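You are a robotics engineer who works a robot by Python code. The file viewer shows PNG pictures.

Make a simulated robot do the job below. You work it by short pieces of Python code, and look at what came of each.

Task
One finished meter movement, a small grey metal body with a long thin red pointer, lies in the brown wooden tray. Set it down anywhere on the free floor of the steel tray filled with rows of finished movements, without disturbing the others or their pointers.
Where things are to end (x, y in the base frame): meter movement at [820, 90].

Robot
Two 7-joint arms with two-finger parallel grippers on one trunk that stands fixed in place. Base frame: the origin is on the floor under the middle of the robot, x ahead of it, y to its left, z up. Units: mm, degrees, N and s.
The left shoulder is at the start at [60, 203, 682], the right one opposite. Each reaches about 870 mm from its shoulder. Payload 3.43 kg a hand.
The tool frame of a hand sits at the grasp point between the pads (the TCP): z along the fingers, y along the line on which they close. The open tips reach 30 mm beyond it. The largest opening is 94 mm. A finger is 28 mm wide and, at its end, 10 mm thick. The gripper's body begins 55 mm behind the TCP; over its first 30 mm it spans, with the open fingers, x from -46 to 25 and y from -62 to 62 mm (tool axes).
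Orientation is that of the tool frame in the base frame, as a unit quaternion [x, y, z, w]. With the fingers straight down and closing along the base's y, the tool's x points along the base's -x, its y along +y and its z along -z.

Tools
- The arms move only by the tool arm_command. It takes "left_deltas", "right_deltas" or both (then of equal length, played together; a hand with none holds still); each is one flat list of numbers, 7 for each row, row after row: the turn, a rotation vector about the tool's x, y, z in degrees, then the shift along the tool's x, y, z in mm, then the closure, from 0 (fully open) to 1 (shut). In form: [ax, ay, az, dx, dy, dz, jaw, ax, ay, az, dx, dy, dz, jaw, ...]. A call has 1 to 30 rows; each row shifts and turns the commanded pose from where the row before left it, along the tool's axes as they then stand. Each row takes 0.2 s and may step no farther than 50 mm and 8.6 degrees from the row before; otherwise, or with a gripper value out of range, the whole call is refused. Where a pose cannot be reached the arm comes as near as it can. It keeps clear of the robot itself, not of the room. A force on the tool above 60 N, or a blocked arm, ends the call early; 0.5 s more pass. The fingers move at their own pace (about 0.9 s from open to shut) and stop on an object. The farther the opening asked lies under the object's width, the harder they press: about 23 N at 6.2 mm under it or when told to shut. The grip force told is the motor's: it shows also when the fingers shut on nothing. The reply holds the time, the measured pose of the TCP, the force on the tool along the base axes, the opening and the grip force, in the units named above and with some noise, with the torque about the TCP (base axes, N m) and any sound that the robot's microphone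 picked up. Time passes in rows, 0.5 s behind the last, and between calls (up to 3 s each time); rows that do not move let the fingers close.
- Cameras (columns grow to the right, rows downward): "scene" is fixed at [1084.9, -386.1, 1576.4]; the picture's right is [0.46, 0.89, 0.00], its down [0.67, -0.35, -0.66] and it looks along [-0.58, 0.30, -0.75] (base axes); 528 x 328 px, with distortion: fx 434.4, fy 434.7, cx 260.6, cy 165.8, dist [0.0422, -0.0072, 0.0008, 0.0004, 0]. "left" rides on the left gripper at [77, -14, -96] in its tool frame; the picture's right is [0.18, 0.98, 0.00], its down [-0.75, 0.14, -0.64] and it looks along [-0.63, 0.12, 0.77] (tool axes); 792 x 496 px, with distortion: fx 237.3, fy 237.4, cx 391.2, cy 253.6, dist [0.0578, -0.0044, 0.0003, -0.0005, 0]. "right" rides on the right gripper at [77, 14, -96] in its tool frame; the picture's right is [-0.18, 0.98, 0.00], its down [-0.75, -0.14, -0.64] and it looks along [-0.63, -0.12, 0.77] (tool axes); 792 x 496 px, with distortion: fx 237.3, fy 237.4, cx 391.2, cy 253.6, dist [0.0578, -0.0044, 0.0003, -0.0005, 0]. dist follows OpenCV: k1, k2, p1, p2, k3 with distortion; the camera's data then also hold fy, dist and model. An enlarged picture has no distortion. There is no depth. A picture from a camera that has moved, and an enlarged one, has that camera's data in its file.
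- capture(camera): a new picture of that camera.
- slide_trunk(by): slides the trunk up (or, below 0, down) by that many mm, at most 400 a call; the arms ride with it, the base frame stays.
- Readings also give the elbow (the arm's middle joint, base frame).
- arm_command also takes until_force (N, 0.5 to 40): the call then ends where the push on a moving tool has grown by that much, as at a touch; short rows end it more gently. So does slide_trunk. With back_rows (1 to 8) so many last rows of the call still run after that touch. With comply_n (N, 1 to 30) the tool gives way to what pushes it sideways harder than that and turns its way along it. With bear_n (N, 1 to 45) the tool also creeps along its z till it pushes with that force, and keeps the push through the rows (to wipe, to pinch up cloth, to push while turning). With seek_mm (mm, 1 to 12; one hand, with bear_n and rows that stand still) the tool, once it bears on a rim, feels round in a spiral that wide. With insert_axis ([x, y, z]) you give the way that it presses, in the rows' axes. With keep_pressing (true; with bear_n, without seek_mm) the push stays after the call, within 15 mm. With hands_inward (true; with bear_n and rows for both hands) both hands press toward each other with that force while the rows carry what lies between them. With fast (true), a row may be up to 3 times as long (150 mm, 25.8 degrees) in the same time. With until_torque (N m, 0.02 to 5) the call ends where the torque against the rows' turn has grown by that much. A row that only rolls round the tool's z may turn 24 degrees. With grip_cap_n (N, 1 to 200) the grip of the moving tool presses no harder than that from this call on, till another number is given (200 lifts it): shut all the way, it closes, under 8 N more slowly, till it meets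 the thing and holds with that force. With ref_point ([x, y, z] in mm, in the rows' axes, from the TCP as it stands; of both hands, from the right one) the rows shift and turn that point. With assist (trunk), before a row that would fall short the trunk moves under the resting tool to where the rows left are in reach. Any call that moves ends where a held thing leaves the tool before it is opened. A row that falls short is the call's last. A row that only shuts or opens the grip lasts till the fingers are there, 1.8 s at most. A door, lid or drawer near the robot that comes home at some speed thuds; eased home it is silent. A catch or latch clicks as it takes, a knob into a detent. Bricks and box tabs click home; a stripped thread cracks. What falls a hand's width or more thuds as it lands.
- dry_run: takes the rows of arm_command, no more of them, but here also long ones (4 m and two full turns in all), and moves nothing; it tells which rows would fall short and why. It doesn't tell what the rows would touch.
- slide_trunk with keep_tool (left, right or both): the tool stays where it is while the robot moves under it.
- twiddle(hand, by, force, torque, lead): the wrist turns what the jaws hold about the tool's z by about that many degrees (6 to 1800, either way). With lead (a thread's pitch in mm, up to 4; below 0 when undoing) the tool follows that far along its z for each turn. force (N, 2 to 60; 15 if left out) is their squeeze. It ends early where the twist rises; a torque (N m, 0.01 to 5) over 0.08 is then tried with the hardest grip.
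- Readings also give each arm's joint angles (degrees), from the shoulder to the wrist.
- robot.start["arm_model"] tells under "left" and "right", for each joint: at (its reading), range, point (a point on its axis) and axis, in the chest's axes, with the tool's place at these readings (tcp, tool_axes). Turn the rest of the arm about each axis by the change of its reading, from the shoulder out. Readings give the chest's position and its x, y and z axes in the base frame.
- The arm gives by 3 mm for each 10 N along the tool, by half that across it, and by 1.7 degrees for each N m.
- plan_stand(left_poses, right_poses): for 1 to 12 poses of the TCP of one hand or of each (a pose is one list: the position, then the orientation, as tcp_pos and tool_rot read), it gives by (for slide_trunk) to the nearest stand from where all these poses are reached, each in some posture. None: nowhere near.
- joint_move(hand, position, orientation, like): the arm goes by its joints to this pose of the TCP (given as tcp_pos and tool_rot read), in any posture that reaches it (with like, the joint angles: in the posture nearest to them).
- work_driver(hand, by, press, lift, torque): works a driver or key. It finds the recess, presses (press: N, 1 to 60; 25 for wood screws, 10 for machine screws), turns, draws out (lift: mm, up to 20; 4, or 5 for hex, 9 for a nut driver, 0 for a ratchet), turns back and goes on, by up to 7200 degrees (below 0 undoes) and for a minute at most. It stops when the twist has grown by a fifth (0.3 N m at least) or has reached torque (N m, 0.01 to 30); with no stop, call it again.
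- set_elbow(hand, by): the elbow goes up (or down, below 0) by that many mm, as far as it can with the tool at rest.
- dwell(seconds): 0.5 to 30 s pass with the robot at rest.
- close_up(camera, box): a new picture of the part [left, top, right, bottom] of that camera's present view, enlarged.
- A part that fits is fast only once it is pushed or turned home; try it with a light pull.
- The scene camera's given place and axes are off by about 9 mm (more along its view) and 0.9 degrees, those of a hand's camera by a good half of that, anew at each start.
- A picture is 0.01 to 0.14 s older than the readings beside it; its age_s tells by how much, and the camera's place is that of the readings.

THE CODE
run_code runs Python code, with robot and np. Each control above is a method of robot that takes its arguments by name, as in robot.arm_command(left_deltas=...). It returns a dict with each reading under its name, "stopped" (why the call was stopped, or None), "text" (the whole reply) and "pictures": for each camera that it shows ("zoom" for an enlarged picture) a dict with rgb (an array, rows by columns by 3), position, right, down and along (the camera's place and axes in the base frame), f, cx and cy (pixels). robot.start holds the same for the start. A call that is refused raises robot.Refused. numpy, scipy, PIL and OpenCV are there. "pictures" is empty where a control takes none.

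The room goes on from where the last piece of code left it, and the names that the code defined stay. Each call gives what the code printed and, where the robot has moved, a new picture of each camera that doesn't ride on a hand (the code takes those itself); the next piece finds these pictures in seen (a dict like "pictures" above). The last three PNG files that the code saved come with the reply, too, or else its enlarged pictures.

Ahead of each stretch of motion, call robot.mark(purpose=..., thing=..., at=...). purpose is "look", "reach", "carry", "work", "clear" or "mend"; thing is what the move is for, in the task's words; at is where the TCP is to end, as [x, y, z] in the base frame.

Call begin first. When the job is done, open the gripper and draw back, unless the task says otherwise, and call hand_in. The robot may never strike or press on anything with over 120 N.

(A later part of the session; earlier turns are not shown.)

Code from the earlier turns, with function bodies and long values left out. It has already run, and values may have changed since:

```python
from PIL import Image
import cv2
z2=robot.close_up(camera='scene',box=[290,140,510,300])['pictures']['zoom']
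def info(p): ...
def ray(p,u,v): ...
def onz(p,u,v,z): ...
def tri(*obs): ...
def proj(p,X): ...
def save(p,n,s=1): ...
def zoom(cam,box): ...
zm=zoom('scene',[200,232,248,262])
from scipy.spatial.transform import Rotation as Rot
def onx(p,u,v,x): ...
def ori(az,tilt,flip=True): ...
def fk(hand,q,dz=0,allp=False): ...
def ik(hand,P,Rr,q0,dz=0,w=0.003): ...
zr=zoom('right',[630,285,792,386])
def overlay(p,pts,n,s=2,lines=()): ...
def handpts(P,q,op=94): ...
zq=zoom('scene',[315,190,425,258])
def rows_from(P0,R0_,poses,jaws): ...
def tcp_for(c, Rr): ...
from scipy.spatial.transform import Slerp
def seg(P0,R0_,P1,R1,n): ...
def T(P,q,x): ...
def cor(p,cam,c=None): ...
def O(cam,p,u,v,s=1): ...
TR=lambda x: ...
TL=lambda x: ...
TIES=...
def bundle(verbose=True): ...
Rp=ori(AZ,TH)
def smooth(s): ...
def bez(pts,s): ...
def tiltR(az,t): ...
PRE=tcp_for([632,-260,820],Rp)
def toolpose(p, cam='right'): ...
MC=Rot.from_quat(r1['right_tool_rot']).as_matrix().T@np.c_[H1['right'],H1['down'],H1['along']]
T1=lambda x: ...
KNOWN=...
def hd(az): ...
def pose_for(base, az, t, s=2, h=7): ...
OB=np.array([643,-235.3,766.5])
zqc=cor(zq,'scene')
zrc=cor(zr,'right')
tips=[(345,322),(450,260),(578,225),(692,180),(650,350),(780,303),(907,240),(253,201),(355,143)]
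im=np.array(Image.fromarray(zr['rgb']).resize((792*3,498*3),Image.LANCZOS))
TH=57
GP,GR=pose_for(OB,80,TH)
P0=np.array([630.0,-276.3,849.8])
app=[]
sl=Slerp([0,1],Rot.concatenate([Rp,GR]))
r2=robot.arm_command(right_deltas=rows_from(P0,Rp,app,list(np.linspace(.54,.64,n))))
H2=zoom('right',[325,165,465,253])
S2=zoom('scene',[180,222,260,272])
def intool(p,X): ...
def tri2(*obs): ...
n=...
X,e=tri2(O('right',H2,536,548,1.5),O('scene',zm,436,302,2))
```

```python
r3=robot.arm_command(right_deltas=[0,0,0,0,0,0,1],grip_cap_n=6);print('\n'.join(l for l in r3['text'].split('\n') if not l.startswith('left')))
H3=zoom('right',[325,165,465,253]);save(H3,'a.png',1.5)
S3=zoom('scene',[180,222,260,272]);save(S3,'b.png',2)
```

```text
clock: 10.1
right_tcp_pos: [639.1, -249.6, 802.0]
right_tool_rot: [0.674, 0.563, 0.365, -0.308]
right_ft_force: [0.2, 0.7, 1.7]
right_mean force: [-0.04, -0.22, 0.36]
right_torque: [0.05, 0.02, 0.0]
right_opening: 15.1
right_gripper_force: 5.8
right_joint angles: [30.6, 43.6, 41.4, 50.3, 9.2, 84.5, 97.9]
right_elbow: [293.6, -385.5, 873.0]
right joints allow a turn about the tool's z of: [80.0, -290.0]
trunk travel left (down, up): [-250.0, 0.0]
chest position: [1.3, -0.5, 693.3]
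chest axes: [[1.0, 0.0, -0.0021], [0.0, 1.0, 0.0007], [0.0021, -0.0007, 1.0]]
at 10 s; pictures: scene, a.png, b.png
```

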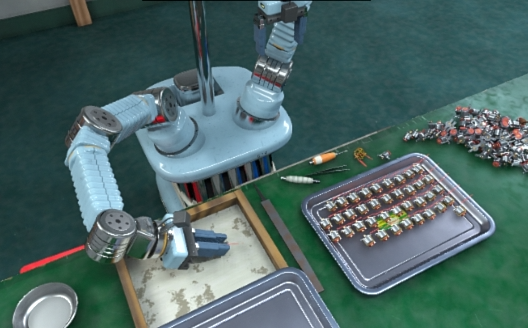

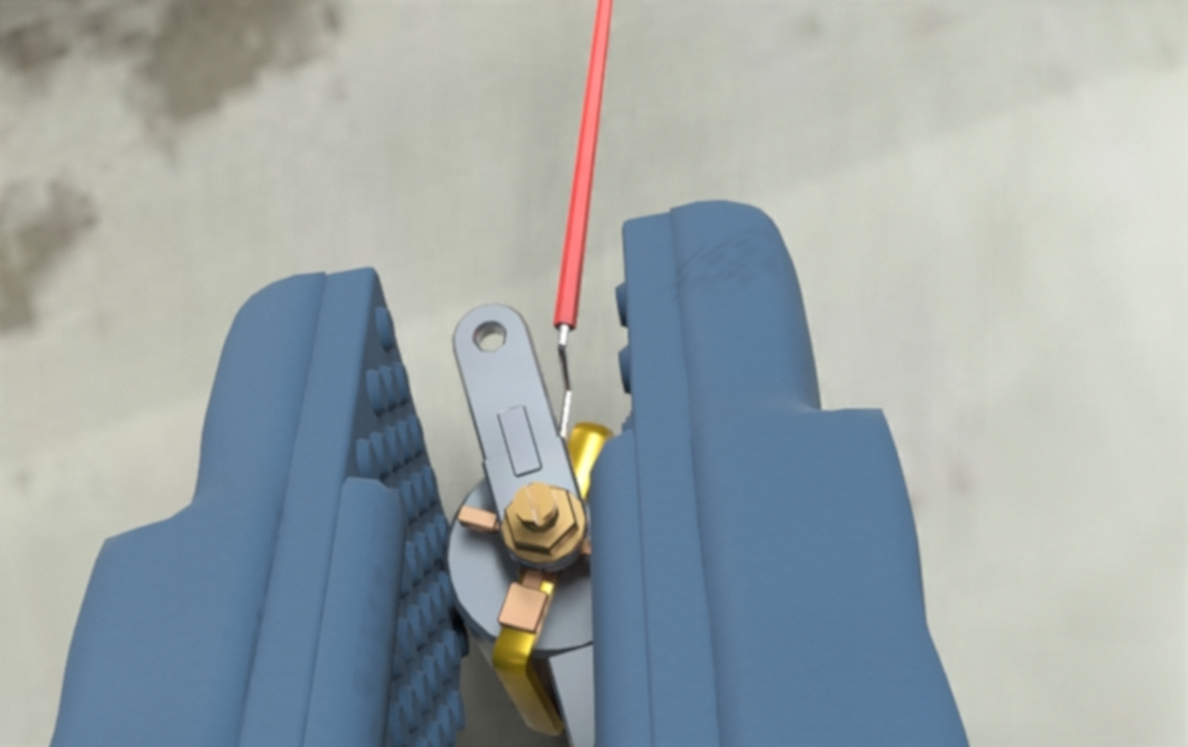

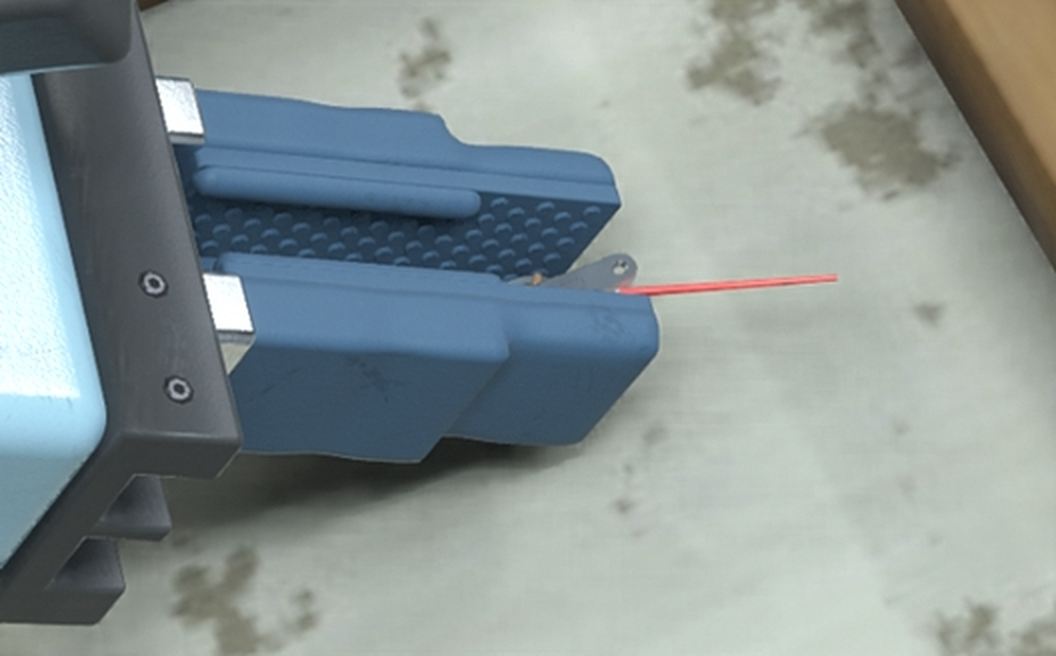

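```python
AZG=25
HOV=np.array([806,84,787.])
ctrl=[OB,OB+[0,0,95],[665,-130,850],[775,65,835],HOV]
n=26;carry=[];bases=[]
ss=np.linspace(0,1,400);pp=np.array([bez(ctrl,s) for s in ss]);L=np.r_[0,np.cumsum(np.linalg.norm(np.diff(pp,axis=0),axis=1))];L/=L[-1]
for i in range(1,n+1):
    f=smooth(i/n)*.88+.12*i/n;s=np.interp(f,L,ss)
    b=bez(ctrl,s);az=80+(AZG-80)*np.clip((f-.04)/.92,0,1)
    carry.append(pose_for(b,az,TH));bases.append(b)
rw=rows_from(GP,GR,carry,1.0);A=np.array(rw).reshape(-1,7)
print(np.linalg.norm(A[:,:3],axis=1).max(),np.linalg.norm(A[:,3:6],axis=1).max())
print(robot.dry_run(right_deltas=rows_from(GP,GR,carry+[pose_for([814,88,772],AZG,TH),pose_for([816,89,761],AZG,TH)],1.0))['text'])
q=np.array(r3['right_joint angles'])
for b,(P,Rr) in zip(bases,carry):
    q,e=ik('right',P,Rr,q,dz=12.7);print(b,'box',P+Rr.apply([-46,0,-55]),q,round(e,1),fk('right',q,12.7,allp=True)[2][3])
```

```text
3.305050365122395 22.95026139982852
every row is in reach
[ 643.  -235.2  770. ] box [ 628.  -320.6  796.4] [29.8 44.4 41.1 48.5  8.7 85.4 98. ] 0.0 [ 297.3 -383.2  869.2]
[ 643.1 -234.8  776.4] box [ 628.  -320.2  802.8] [29.2 44.5 41.1 47.2  8.7 86.3 98.7] 0.0 [ 298.5 -380.8  870. ]
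[ 643.4 -233.4  785.4] box [ 627.8 -318.7  811.9] [28.5 44.2 41.1 46.   8.6 86.9 99.8] 0.0 [ 299.  -377.8  872.3]
[ 644.3 -230.   796.4] box [ 626.2 -314.8  822.9] [ 28.1  42.9  41.   46.7   8.9  85.5 101.6] 0.0 [ 295.  -376.2  879.1]
[ 646.2 -223.2  808.3] box [ 625.1 -307.3  834.7] [ 27.5  41.4  40.9  47.8   9.2  83.4 103.8] 0.0 [ 290.7 -373.4  886.9]
[ 649.6 -212.2  819.1] box [ 625.2 -295.4  845.6] [ 26.5  39.9  40.6  49.3   9.3  80.6 106.3] 0.0 [ 286.6 -369.2  895.2]
[ 654.5 -197.7  827.5] box [ 626.4 -279.7  854. ] [ 25.2  38.5  40.2  51.3   9.2  76.8 109. ] 0.0 [ 283.  -364.   903.3]
[ 660.7 -180.7  833.4] box [ 628.6 -261.2  859.9] [ 23.5  37.3  39.6  53.6   8.8  72.5 112. ] 0.0 [ 280.2 -357.9  910.8]
[ 667.9 -162.1  837.2] box [ 631.7 -240.9  863.7] [ 21.5  36.2  38.7  55.8   8.2  67.8 115.2] 0.0 [ 278.4 -350.7  917.5]
[ 675.9 -142.6  839.4] box [ 635.6 -219.3  865.8] [ 19.   35.5  37.5  57.9   7.2  62.9 118.8] 0.0 [ 277.9 -342.3  923.2]
[ 684.6 -122.4  840.2] box [ 640.1 -196.8  866.7] [ 16.1  35.1  36.   59.5   5.8  58.1 122.8] 0.0 [ 278.8 -332.5  928. ]
[ 693.9 -101.9  840. ] box [ 645.2 -173.6  866.5] [ 12.6  35.1  34.   60.7   4.1  53.4 127.2] 0.0 [ 281.1 -321.2  931.9]
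[703.6 -81.4 838.9] box [ 650.8 -150.2  865.4] [  8.8  35.4  31.5  61.3   1.9  49.1 132.1] 0.0 [ 284.5 -308.   934.8]
[713.6 -61.1 837.1] box [ 657.  -126.7  863.6] [  4.5  36.2  28.5  61.3  -0.6  45.3 137.4] 0.0 [ 288.9 -293.   936.6]
[723.8 -41.2 834.7] box [ 663.5 -103.5  861.1] [  0.   37.3  25.1  60.7  -3.2  42.  143. ] 0.0 [ 294.  -276.2  937.4]
[734.1 -22.  831.7] box [670.4 -80.8 858.1] [ -4.6  38.8  21.3  59.4  -5.9  39.3 148.8] 0.0 [ 299.5 -257.8  936.8]
[744.3  -3.6 828.2] box [677.5 -59.  854.6] [ -9.1  40.7  17.2  57.5  -8.4  37.4 154.6] 0.0 [ 305.1 -238.   934.7]
[754.3  13.6 824.2] box [684.7 -38.3 850.7] [-13.4  43.   13.3  54.9 -10.7  36.1 160.2] 0.0 [ 310.9 -217.6  930.8]
[763.9  29.4 819.9] box [691.9 -19.  846.3] [-17.1  45.6   9.5  51.8 -12.7  35.5 165.4] 0.0 [ 316.6 -197.2  924.9]
[773.   43.6 815.1] box [699.   -1.5 841.6] [-20.3  48.6   6.2  48.2 -14.4  35.5 170. ] 0.0 [ 322.4 -177.5  916.9]
[781.4  56.  810. ] box [705.7  13.8 836.5] [-24.2  51.6  -0.5  44.2 -11.2  35.7 172. ] 0.0 [ 326.1 -155.1  908.5]
[789.   66.2 804.7] box [711.8  26.8 831.2] [-28.2  55.   -9.5  40.   -4.   36.4 172. ] 0.0 [ 328.6 -132.2  898.7]
[795.5  74.2 799.3] box [717.1  37.  825.7] [-31.   58.4 -17.8  35.9   3.1  37.4 172. ] 0.0 [ 331.8 -113.8  886.9]
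[800.6  79.6 794. ] box [722.   43.  820.5] [-31.3  61.1 -20.5  32.1   5.8  38.7 172. ] 0.0 [ 337.4 -105.6  874.6]
[804.2  82.7 789.7] box [725.6  46.1 816.1] [-31.   62.9 -21.1  29.5   6.6  39.6 172. ] 0.0 [ 341.9 -102.1  865.4]
[806.  84. 787.] box [727.4  47.4 813.5] [-30.8  63.8 -21.3  28.2   7.   40.  172. ] 0.0 [ 344.1 -100.7  860.8]
at 10 s; pictures: scene
```

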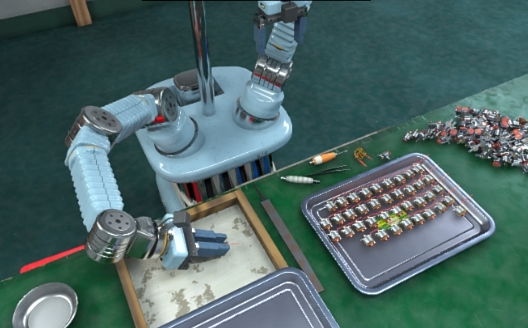

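```python
EP,ER=pose_for([816,89,761],AZG,TH)
robot.mark(purpose='carry',thing='meter movement',at=[float(x) for x in EP])
r4=robot.arm_command(right_deltas=rw)
def show(r): print('\n'.join(l for l in r['text'].split('\n') if not l.startswith('left')))
show(r4);print(carry[-1][0],np.degrees((ER.inv()*Rot.from_quat(r4['right_tool_rot'])).as_rotvec()))
H4=robot.capture(camera='right')['pictures']['right']
H4z=zoom('right',[325,165,465,253]);save(H4z,'a.png',1.5)
H4w=zoom('right',[220,90,580,315]);save(H4w,'b.png',1.5)
S4=zoom('scene',[330,195,460,276]);save(S4,'c.png',2)
```

```text
clock: 16.4
right_tcp_pos: [791.7, 78.3, 819.5]
right_tool_rot: [0.859, 0.189, 0.464, -0.103]
right_ft_force: [-1.0, 0.4, 1.2]
right_torque: [0.01, -0.02, 0.01]
right_opening: 15.1
right_gripper_force: 5.1
right_joint angles: [-30.8, 62.6, -19.6, 30.0, 4.6, 39.4, 172.9]
right_elbow: [343.3, -101.1, 866.6]
right joints allow a turn about the tool's z of: [0.0, -360.0]
trunk travel left (down, up): [-250.0, 0.0]
chest position: [1.2, -0.2, 693.2]
chest axes: [[1.0, 0.0, -0.0025], [0.0, 1.0, -0.0006], [0.0025, 0.0006, 1.0]]
[791.9  77.4 822.1] [-0.1 -0.2  0.1]
at 16 s; pictures: scene, a.png, b.png, c.png
```

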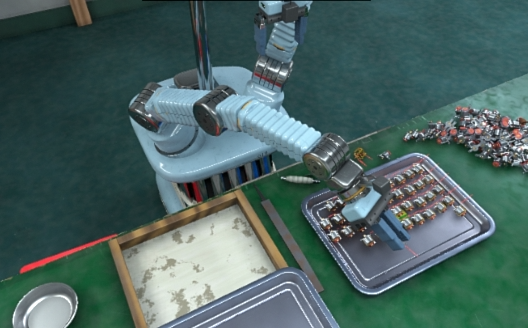

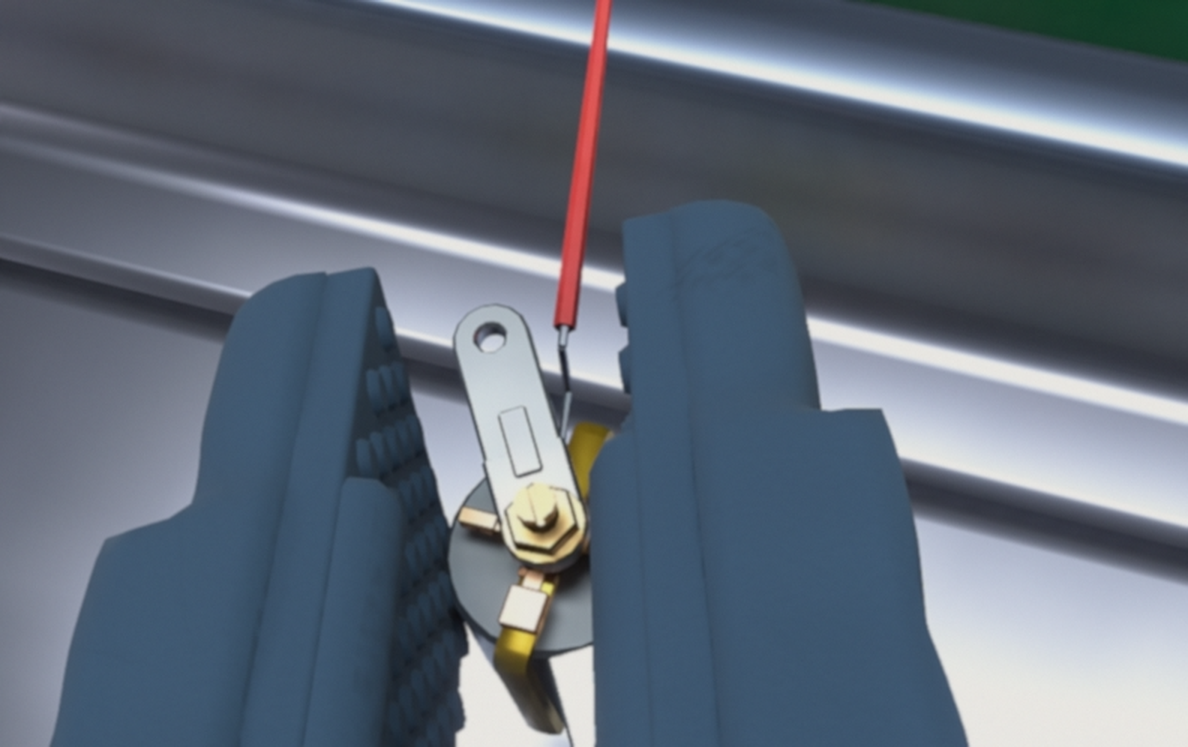

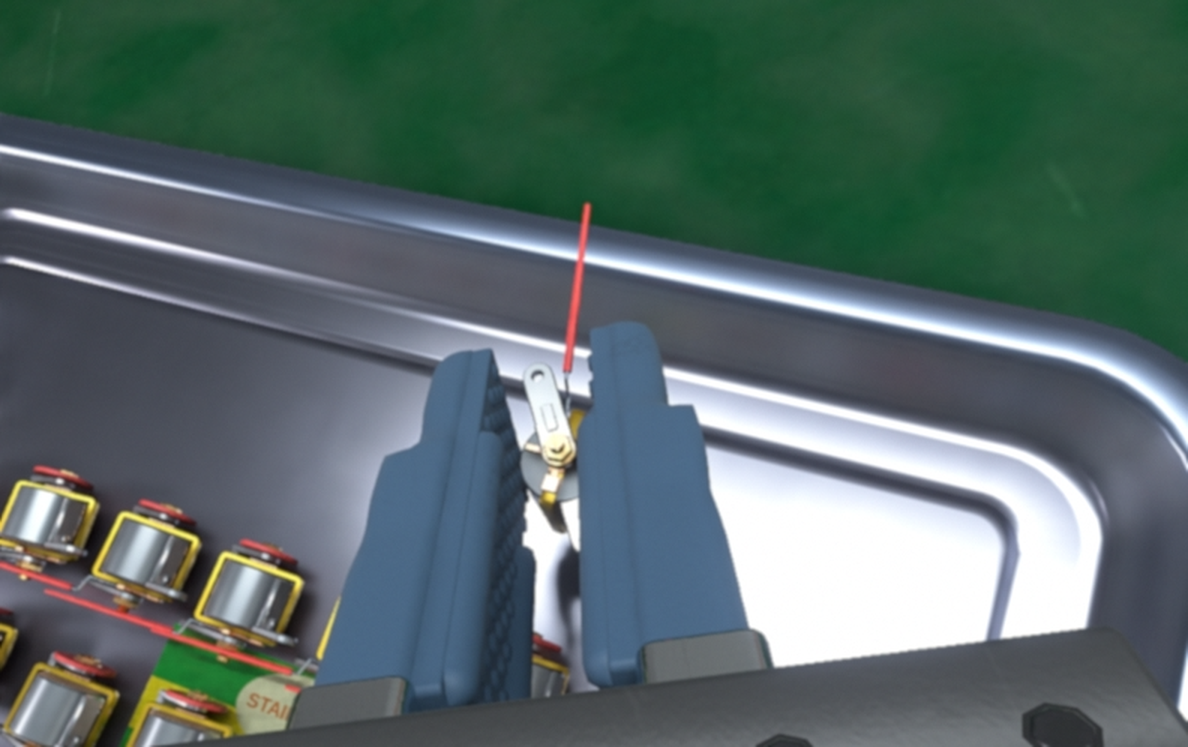

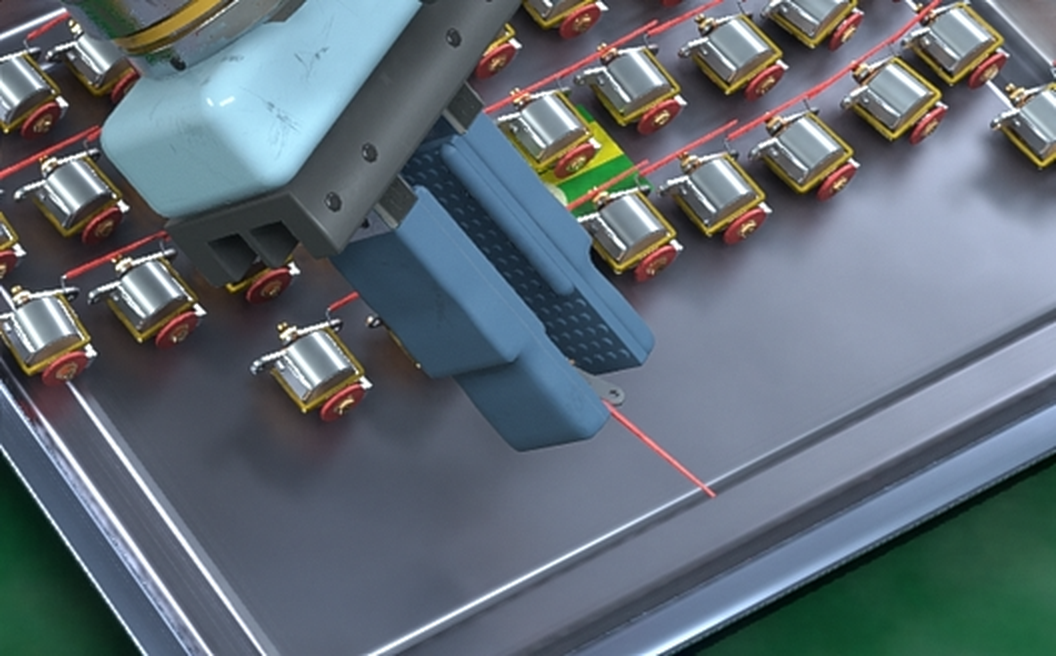

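```python
H4s=zoom('right',[215,220,345,345]);save(H4s,'a.png',1.5)
S4s=zoom('scene',[385,200,435,231]);save(S4s,'b.png',2)
print(H4s['rgb'].shape)
TIES.update({'p_tip4':[O('right',H4w,587,204,1.5),O('scene',S4,715,496,2)],'p_hole4':[O('right',H4z,489,336,1.5),O('scene',S4,615,394,2)]})
for n in('p_tip4','p_hole4'):print(tri2(*TIES[n]))
print('tcp from cam',H4z['position']-Rot.from_quat(r4['right_tool_rot']).apply([77,14,-96]))
```

```text
(498, 792, 3)
(array([854.6,  94.4, 812.7]), [1.7, 1.7])
(array([820.3,  92.5, 810.7]), [1.7, 1.7])
tcp from cam [791.7  76.8 821.5]
at 16 s; pictures: a.png, b.png
```

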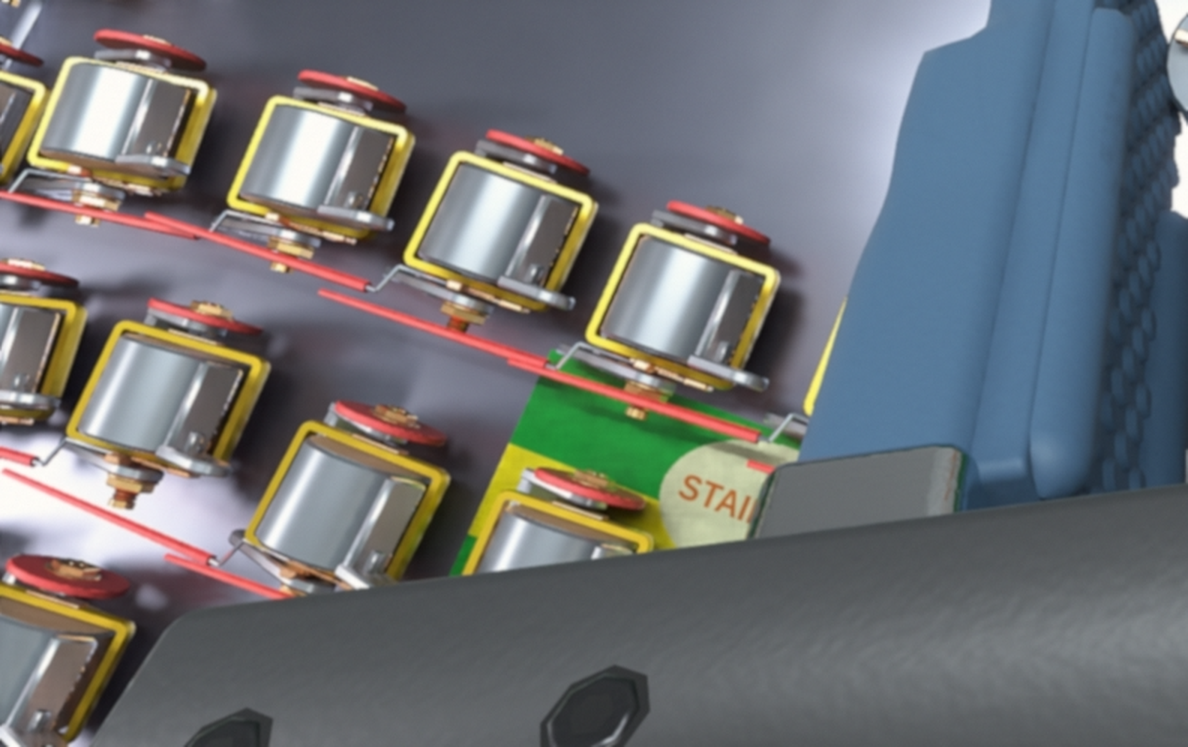

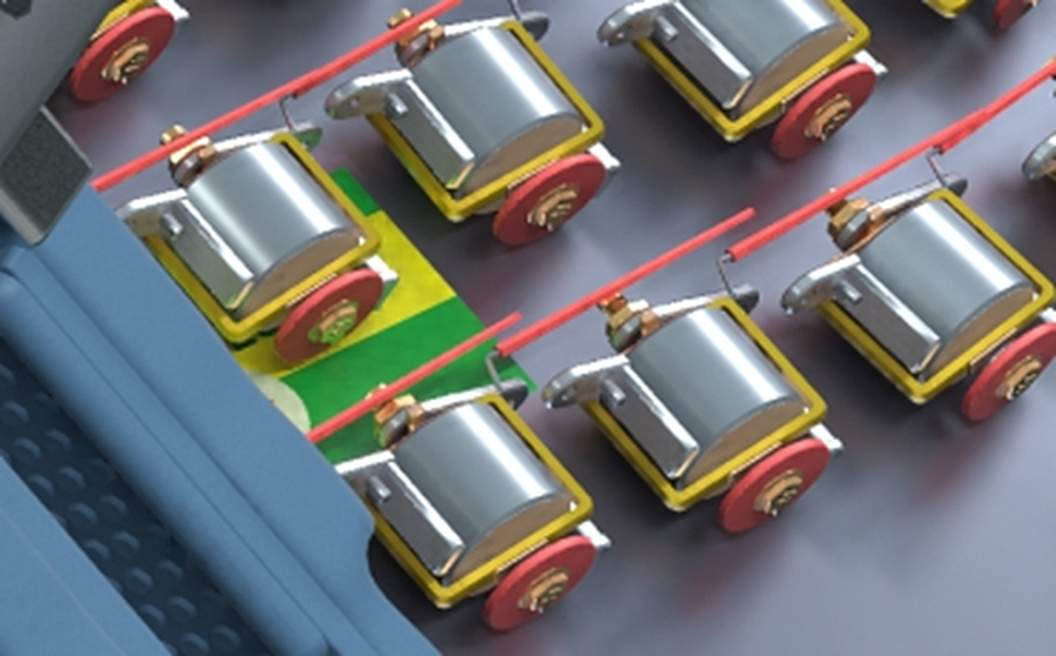

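```python
TIES.update({'st_corner':[O('right',H4s,554,350,1.5),O('scene',S4s,539,387,2)],
'st_yg':[O('right',H4s,509,443,1.5),O('scene',S4s,458,297,2)],
'ptr43':[O('right',H4s,509,362,1.5),O('scene',S4s,521,316,2)],
'ptr44':[O('right',H4s,319,292,1.5),O('scene',S4s,753,212,2)],
'red44':[O('right',H4s,726,212,1.5),O('scene',S4s,548,596,2)],
'red45':[O('right',H4s,546,143,1.5),O('scene',S4s,785,497,2)],
'ear45':[O('right',H4s,574,303,1.5),O('scene',S4s,546,395,2)]})
T4=lambda x:np.array([791.7,77.3,821])+ER.apply(x)
KNOWN+=[(T4([13.5,-7.8,30]),O('scene',S4,641,365,2),1.0)]
B=bundle()
Hc=cor(H4w,'right');Sc=cor(S4,'scene')
# outer edge of the far rim: the height at which both cameras give the same x
for z in (765,770,775,780,785): print(z,onz(Hc,700/1.5,246/1.5,z),onz(Sc,800/2,622/2,z))
print('emboss',onz(Hc,720/1.5,430/1.5,760),'floor edge',onz(Hc,720/1.5,385/1.5,760))
```

```text
cost 27.06224797672656 max 2.2689261437823864 {'scene': [np.float64(9.56), np.float64(10.11), np.float64(7.79), np.float64(0.22), np.float64(0.02), np.float64(-0.45)], 'left': [np.float64(-1.95), np.float64(1.88), np.float64(3.02), np.float64(-0.11), np.float64(-0.16), np.float64(-0.08)], 'right': [np.float64(3.37), np.float64(0.14), np.float64(2.1), np.float64(-0.41), np.float64(-0.19), np.float64(0.14)]}
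tw0 [546.6  28.  765.9] [0.9 0.8 1.1]
tw1 [563.4 142.9 761.9] [1.  1.  1.3]
tw2 [577.7 140.2 761.8] [1.  1.  1.3]
tip [526.1 164.4 767.1] [1.1 1.1 1.5]
hexo [518.8  57.1 767.8] [0.9 0.8 1.1]
hexw [528.2 -27.3 766.2] [0.9 0.8 1.2]
nut41 [748.7  52.  768.9] [0.9 1.  1.7]
nut21 [673.6  -5.2 770.3] [0.8 0.8 1.2]
nut11 [639.3  30.3 769.1] [0.8 0.8 1.2]
hole_up [ 642.7 -220.6  791.3] [0.7 0.7 1.5]
hole_lo [ 642.9 -251.1  787.9] [0.7 0.6 1.6]
screw [ 642.6 -236.   795.7] [0.7 0.7 1.5]
bodytop [ 642.7 -235.9  787. ] [0.7 0.7 1.6]
ptr0 [ 648.  -222.8  793.3] [0.7 0.7 1.5]
spot1 [ 660.2 -223.1  768.2] [0.6 0.6 1.5]
spot2 [ 664.4 -229.4  768.1] [0.6 0.6 1.5]
ptr1 [ 660.3 -191.4  793.8] [0.6 0.7 1.3]
wfloor [ 550.3 -154.3  767.9] [1.3 0.9 2. ]
wtop [ 534.5 -138.2  794.6] [1.3 0.9 1.8]
file [568.8 -82.6 764.2] [1.1 1.  1.7]
spot3 [ 660.3 -175.2  767.3] [0.7 0.7 1.4]
p_tip4 [853.6  92.5 812.6] [0.6 0.7 1.1]
p_hole4 [819.6  90.9 810.3] [0.5 0.7 1.3]
st_corner [756.9 172.  763.2] [0.9 2.1 2.8]
st_yg [743.7 172.5 762.6] [1.1 2.4 3.3]
ptr43 [754.3 167.8 775.6] [0.9 2.1 2.8]
ptr44 [754.3 199.5 774. ] [0.9 2.2 2.6]
red44 [780.8 150.6 771.3] [0.6 1.5 2.1]
red45 [782.2 180.6 770.5] [0.7 1.6 2.1]
ear45 [763.6 162.7 776.5] [0.8 1.8 2.5]
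765 [882.3  79.8 765. ] [875.9 117.4 765. ]
770 [878.9  78.8 770. ] [877.3 114.3 770. ]
775 [875.4  77.8 775. ] [878.6 111.2 775. ]
780 [872.   76.7 780. ] [880.  108.1 780. ]
785 [868.5  75.7 785. ] [881.3 105.  785. ]
emboss [839.2  62.3 760. ] floor edge [850.3  65.5 760. ]
at 16 s; pictures: none, as the robot has not moved
```

```python
LOW=np.array([816.5,89,767.])
down=[pose_for(bez([HOV,[815,88.5,777],LOW],s),AZG,TH) for s in (.12,.32,.55,.75,.9,1)]
down+=[pose_for(LOW-[0,0,.6*k],AZG,TH) for k in range(1,17)]
rw=rows_from(*carry[-1],down,1.0)
d=robot.dry_run(right_deltas=rw)['text'];print(d)
if d.startswith('every'):
    r5=robot.arm_command(right_deltas=rw,until_force=1.8);show(r5)
    H5=zoom('right',[325,165,465,253]);save(H5,'a.png',1.5)
    S5=zoom('scene',[330,195,460,276]);save(S5,'b.png',2)
    print('tcp from cam',H5['position']-Rot.from_quat(r5['right_tool_rot']).apply([77,14,-96]),pose_for([816.5,89,762],AZG,TH)[0])
```

```text
every row is in reach
clock: 20.1
right_tcp_pos: [800.1, 82.2, 799.0]
right_tool_rot: [0.859, 0.189, 0.464, -0.103]
right_ft_force: [0.4, 0.6, 0.0]
right_torque: [-0.01, -0.01, 0.03]
right_opening: 15.1
right_gripper_force: 5.6
right_joint angles: [-29.8, 65.5, -19.3, 28.0, 5.0, 38.3, 172.7]
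right_elbow: [348.3, -100.0, 850.5]
right joints allow a turn about the tool's z of: [0.0, -360.0]
trunk travel left (down, up): [-250.0, 0.0]
chest position: [1.2, -0.2, 693.2]
chest axes: [[1.0, 0.0, -0.0025], [0.0, 1.0, -0.0006], [0.0025, 0.0006, 1.0]]
stopped in row 16 (right hand): the force on the tool changed by as much as was asked; the commanded pose now lies on the row's line, as far along as the tool got
tcp from cam [800.7  80.5 799.5] [802.4  82.4 797.1]
at 20 s; pictures: scene, a.png, b.png
```

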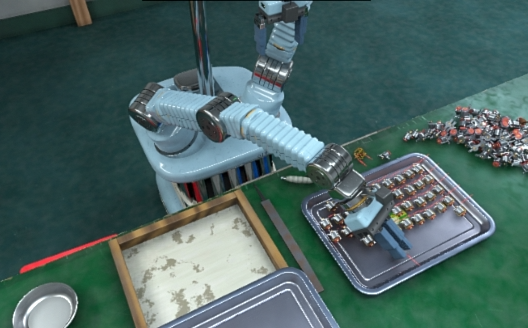

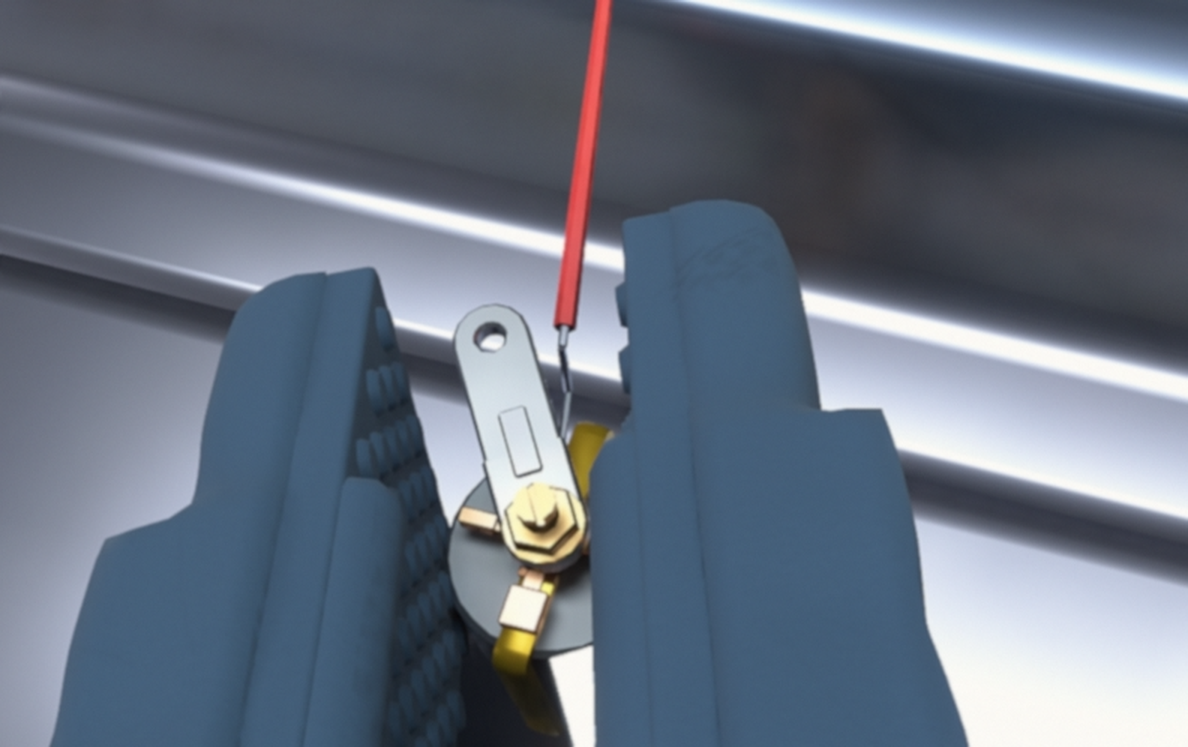

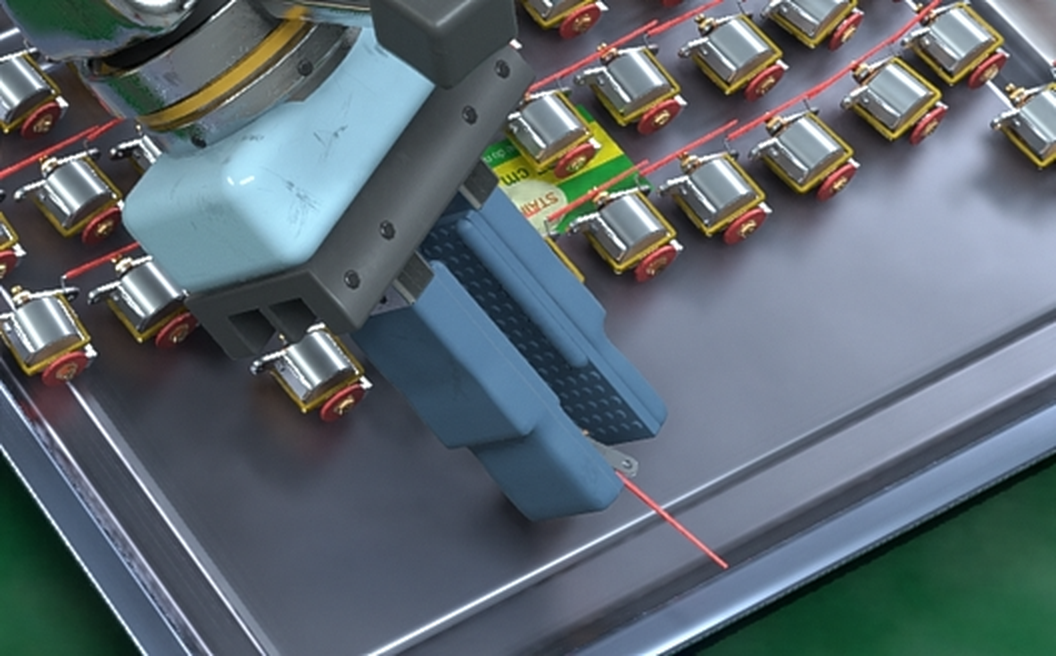

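```python
print('hole',tri2(O('right',H5,489,336,1.5),O('scene',S5,628,464,2)),'foot is 23.3 below')
r6=robot.dwell(seconds=0.6);show(r6)
H5s=zoom('right',[190,245,350,345]);save(H5s,'a.png',1.5)
H5t=zoom('right',[350,215,450,310]);save(H5t,'b.png',1.5)
```

```text
hole (array([828.8,  94.8, 787.8]), [0.1, 0.1]) foot is 23.3 below
clock: 20.7
right_tcp_pos: [801.1, 81.4, 799.4]
right_tool_rot: [0.859, 0.189, 0.464, -0.103]
right_ft_force: [-0.9, 0.4, -1.3]
right_mean force: [0.14, 0.02, -0.06]
right_torque: [0.0, 0.0, -0.02]
right_opening: 15.1
right_gripper_force: 6.0
right_joint angles: [-29.6, 65.9, -19.3, 27.2, 5.0, 38.7, 172.6]
right_elbow: [351.7, -101.0, 850.9]
trunk travel left (down, up): [-250.0, 0.0]
chest position: [1.2, -0.1, 693.2]
chest axes: [[1.0, 0.0, -0.0026], [0.0, 1.0, -0.0007], [0.0026, 0.0007, 1.0]]
at 21 s; pictures: scene, a.png, b.png
```

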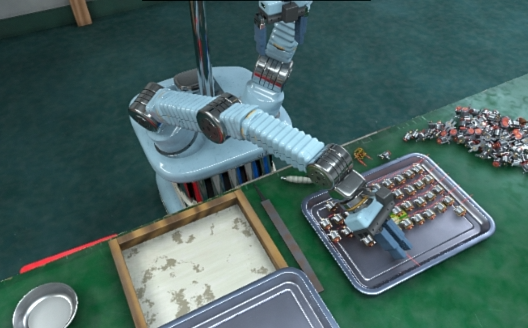

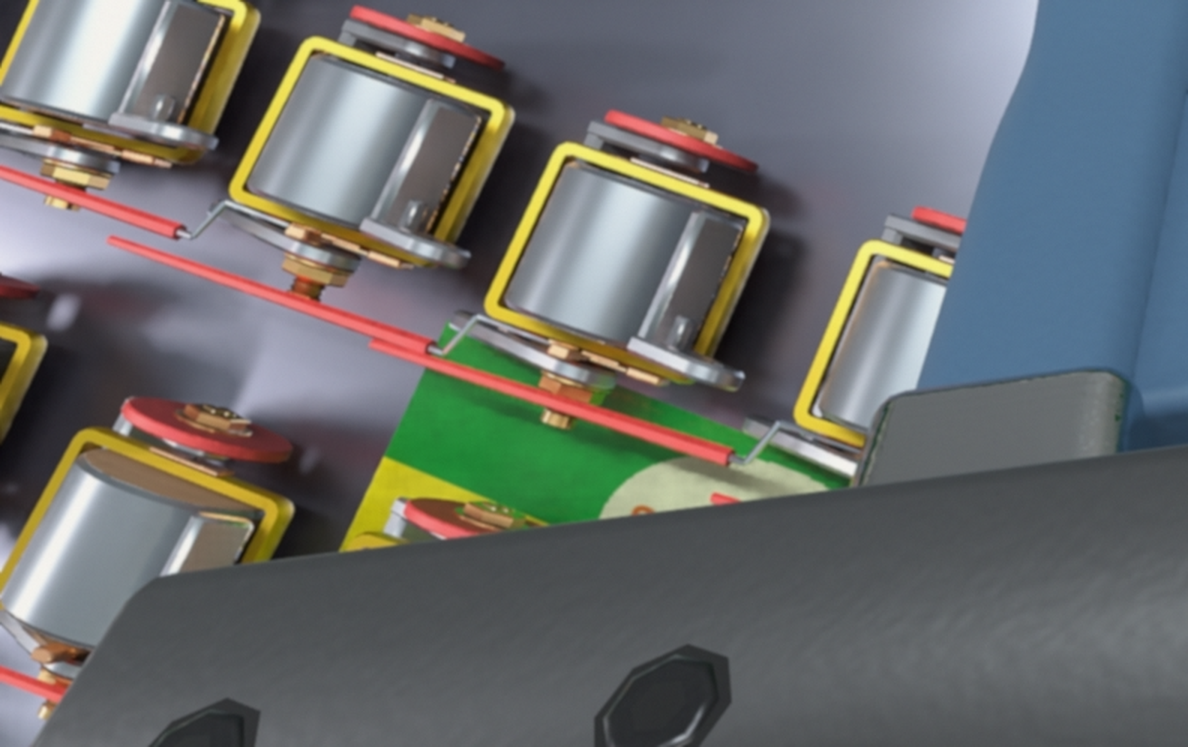

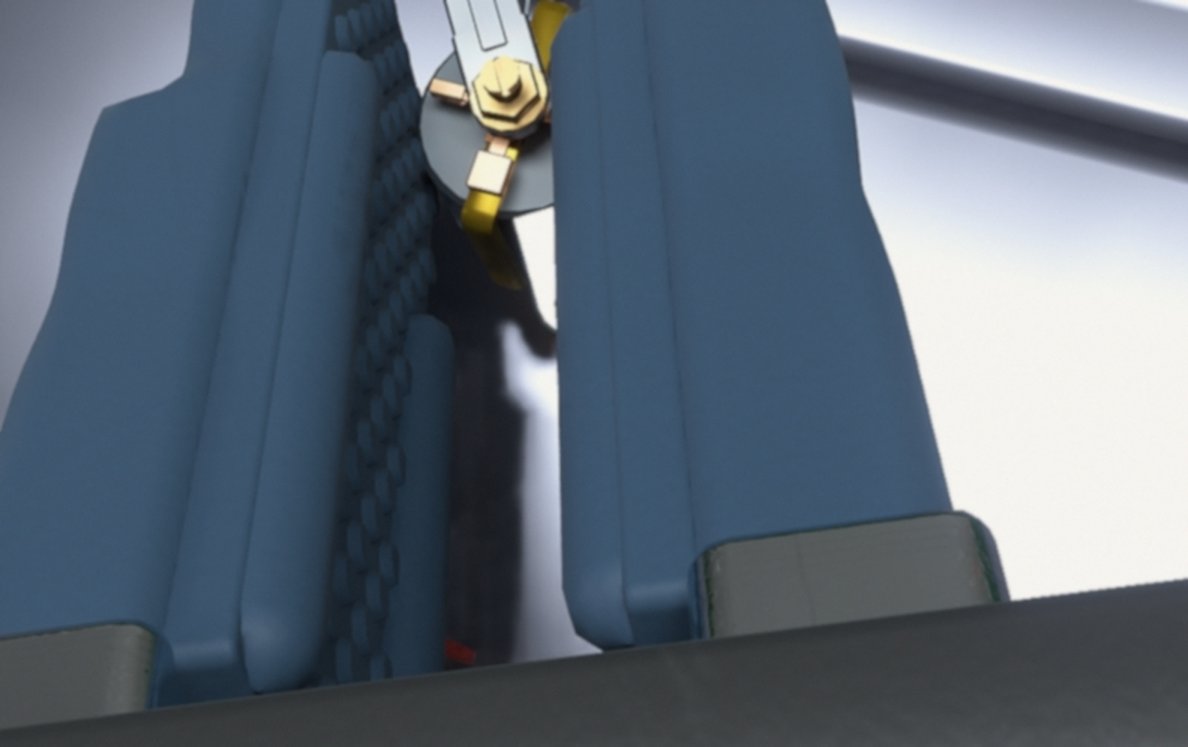

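```python
dn=list(ER.inv().apply([0,0,-0.7]))
r7=robot.arm_command(right_deltas=([0,0,0]+dn+[1])*2+[0,0,0,0,0,0,1]*3);show(r7)
H7=zoom('right',[325,165,465,253]);save(H7,'a.png',1.5)
S7=zoom('scene',[330,195,460,276]);save(S7,'b.png',2)
print('tcp from cam',H7['position']-Rot.from_quat(r7['right_tool_rot']).apply([77,14,-96]))
```

```text
clock: 21.7
right_tcp_pos: [801.0, 81.5, 799.2]
right_tool_rot: [0.859, 0.189, 0.465, -0.103]
right_ft_force: [0.5, -0.6, 1.6]
right_mean force: [0.29, -0.24, 1.41]
right_torque: [-0.02, -0.03, 0.04]
right_opening: 15.1
right_gripper_force: 5.2
right_joint angles: [-29.6, 65.8, -19.3, 27.6, 5.0, 38.3, 172.6]
right_elbow: [349.3, -97.9, 849.4]
right joints allow a turn about the tool's z of: [0.0, -360.0]
trunk travel left (down, up): [-250.0, 0.0]
chest position: [1.1, -0.2, 693.3]
chest axes: [[1.0, 0.0, -0.0024], [0.0, 1.0, -0.0006], [0.0024, 0.0006, 1.0]]
tcp from cam [801.1  80.2 799.3]
at 22 s; pictures: scene, a.png, b.png
```

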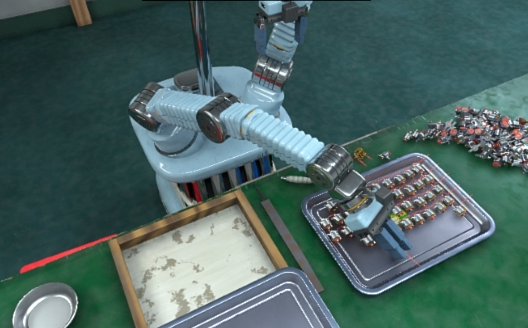

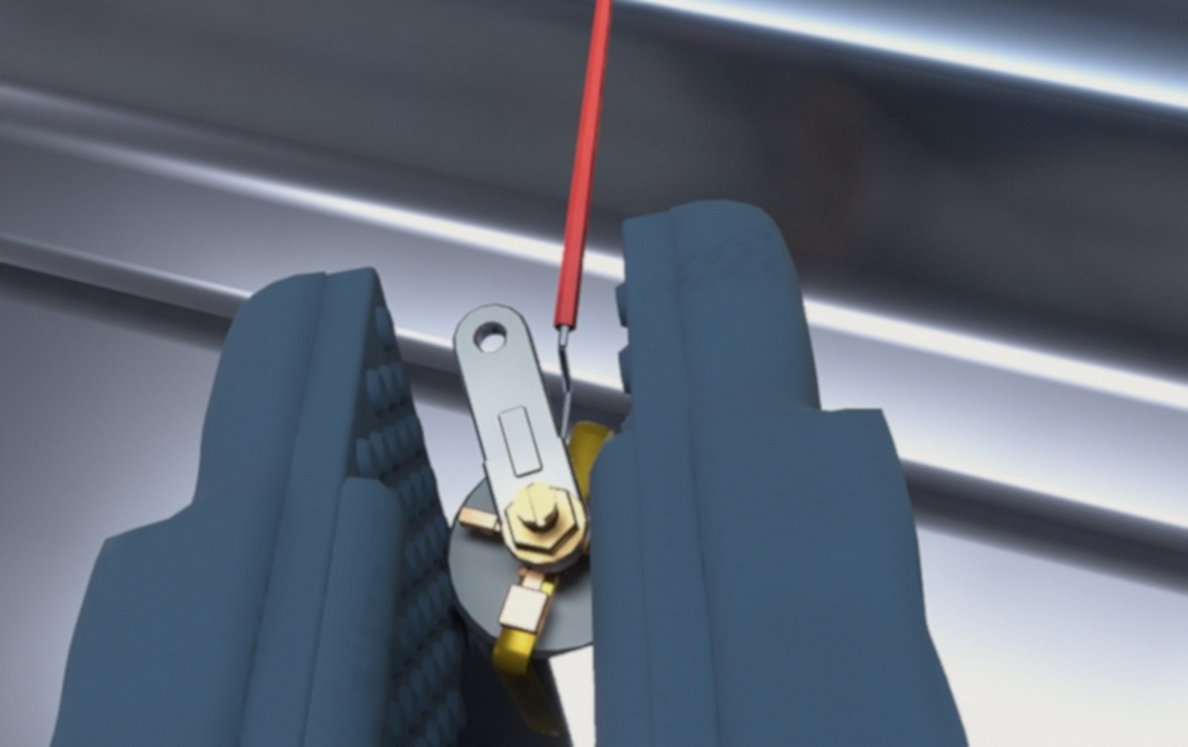

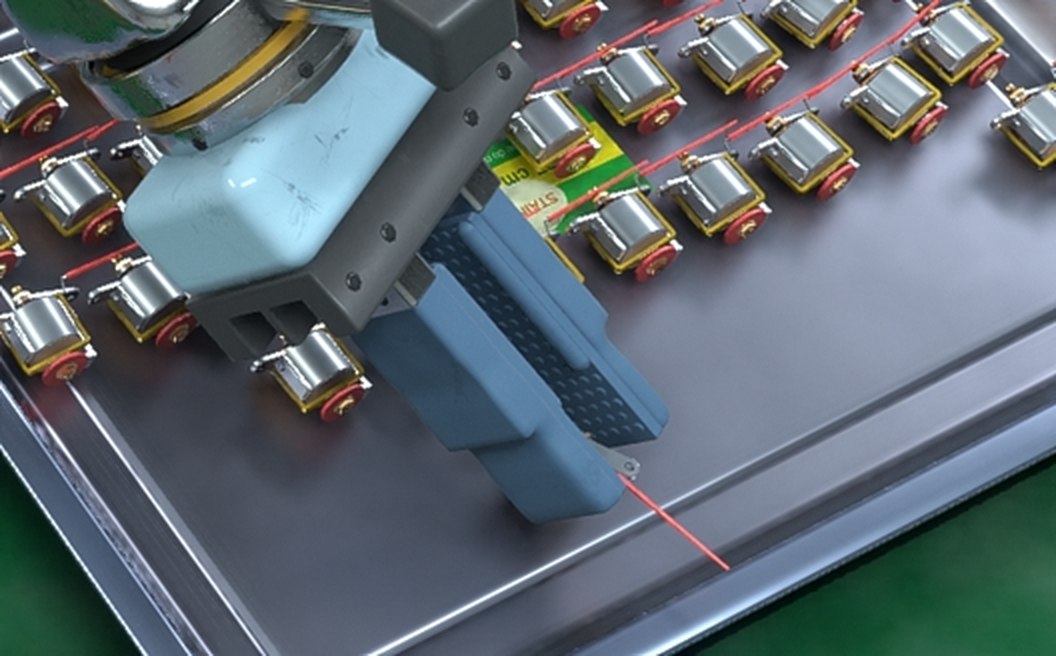

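```python
C0=np.array([801.2,81.2,798.6])
END=C0-hd(AZG)*130+[0,0,115]
n=12;out=[(C0,ER)]*3
for i in range(1,n+1):
    s=smooth(i/n)*.85+.15*i/n
    out.append((bez([C0,C0-hd(AZG)*40+[0,0,60],END],s),ori(AZG+7*smooth(max(0,(s-.4)/.6)),TH)))
jw=[.79,.72,.66]+[.66]*5+list(np.linspace(.57,0,7))
rw=rows_from(C0,ER,out,jw)
d=robot.dry_run(right_deltas=rw)['text'];print(d)
if d.startswith('every'):
    robot.mark(purpose='clear',thing='meter movement',at=[float(x) for x in END])
    r8=robot.arm_command(right_deltas=rw);show(r8)
    S8=zoom('scene',[330,195,460,276]);save(S8,'a.png',2)
    z2b=zoom('scene',[290,140,510,300])
    Image.fromarray(np.vstack([z2['rgb'],z2b['rgb']])).resize((792,984),Image.LANCZOS).save('b.png')
    H8=zoom('right',[220,0,580,225]);save(H8,'c.png',1.5)
```

```text
every row is in reach
clock: 25.7
right_tcp_pos: [683.3, 27.8, 912.4]
right_tool_rot: [0.845, 0.241, 0.459, -0.132]
right_ft_force: [0.8, 0.2, 0.5]
right_torque: [0.0, -0.01, 0.0]
right_opening: 94.0
right_gripper_force: 0.1
right_joint angles: [-41.0, 34.0, -24.3, 65.5, 12.5, 34.6, 158.6]
right_elbow: [235.0, -167.4, 989.7]
right joints allow a turn about the tool's z of: [30.0, -360.0]
trunk travel left (down, up): [-250.0, 0.0]
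chest position: [0.8, -0.4, 693.5]
chest axes: [[1.0, 0.0, -0.0021], [0.0, 1.0, -0.0003], [0.0021, 0.0003, 1.0]]
at 26 s; pictures: scene, a.png, b.png, c.png
```

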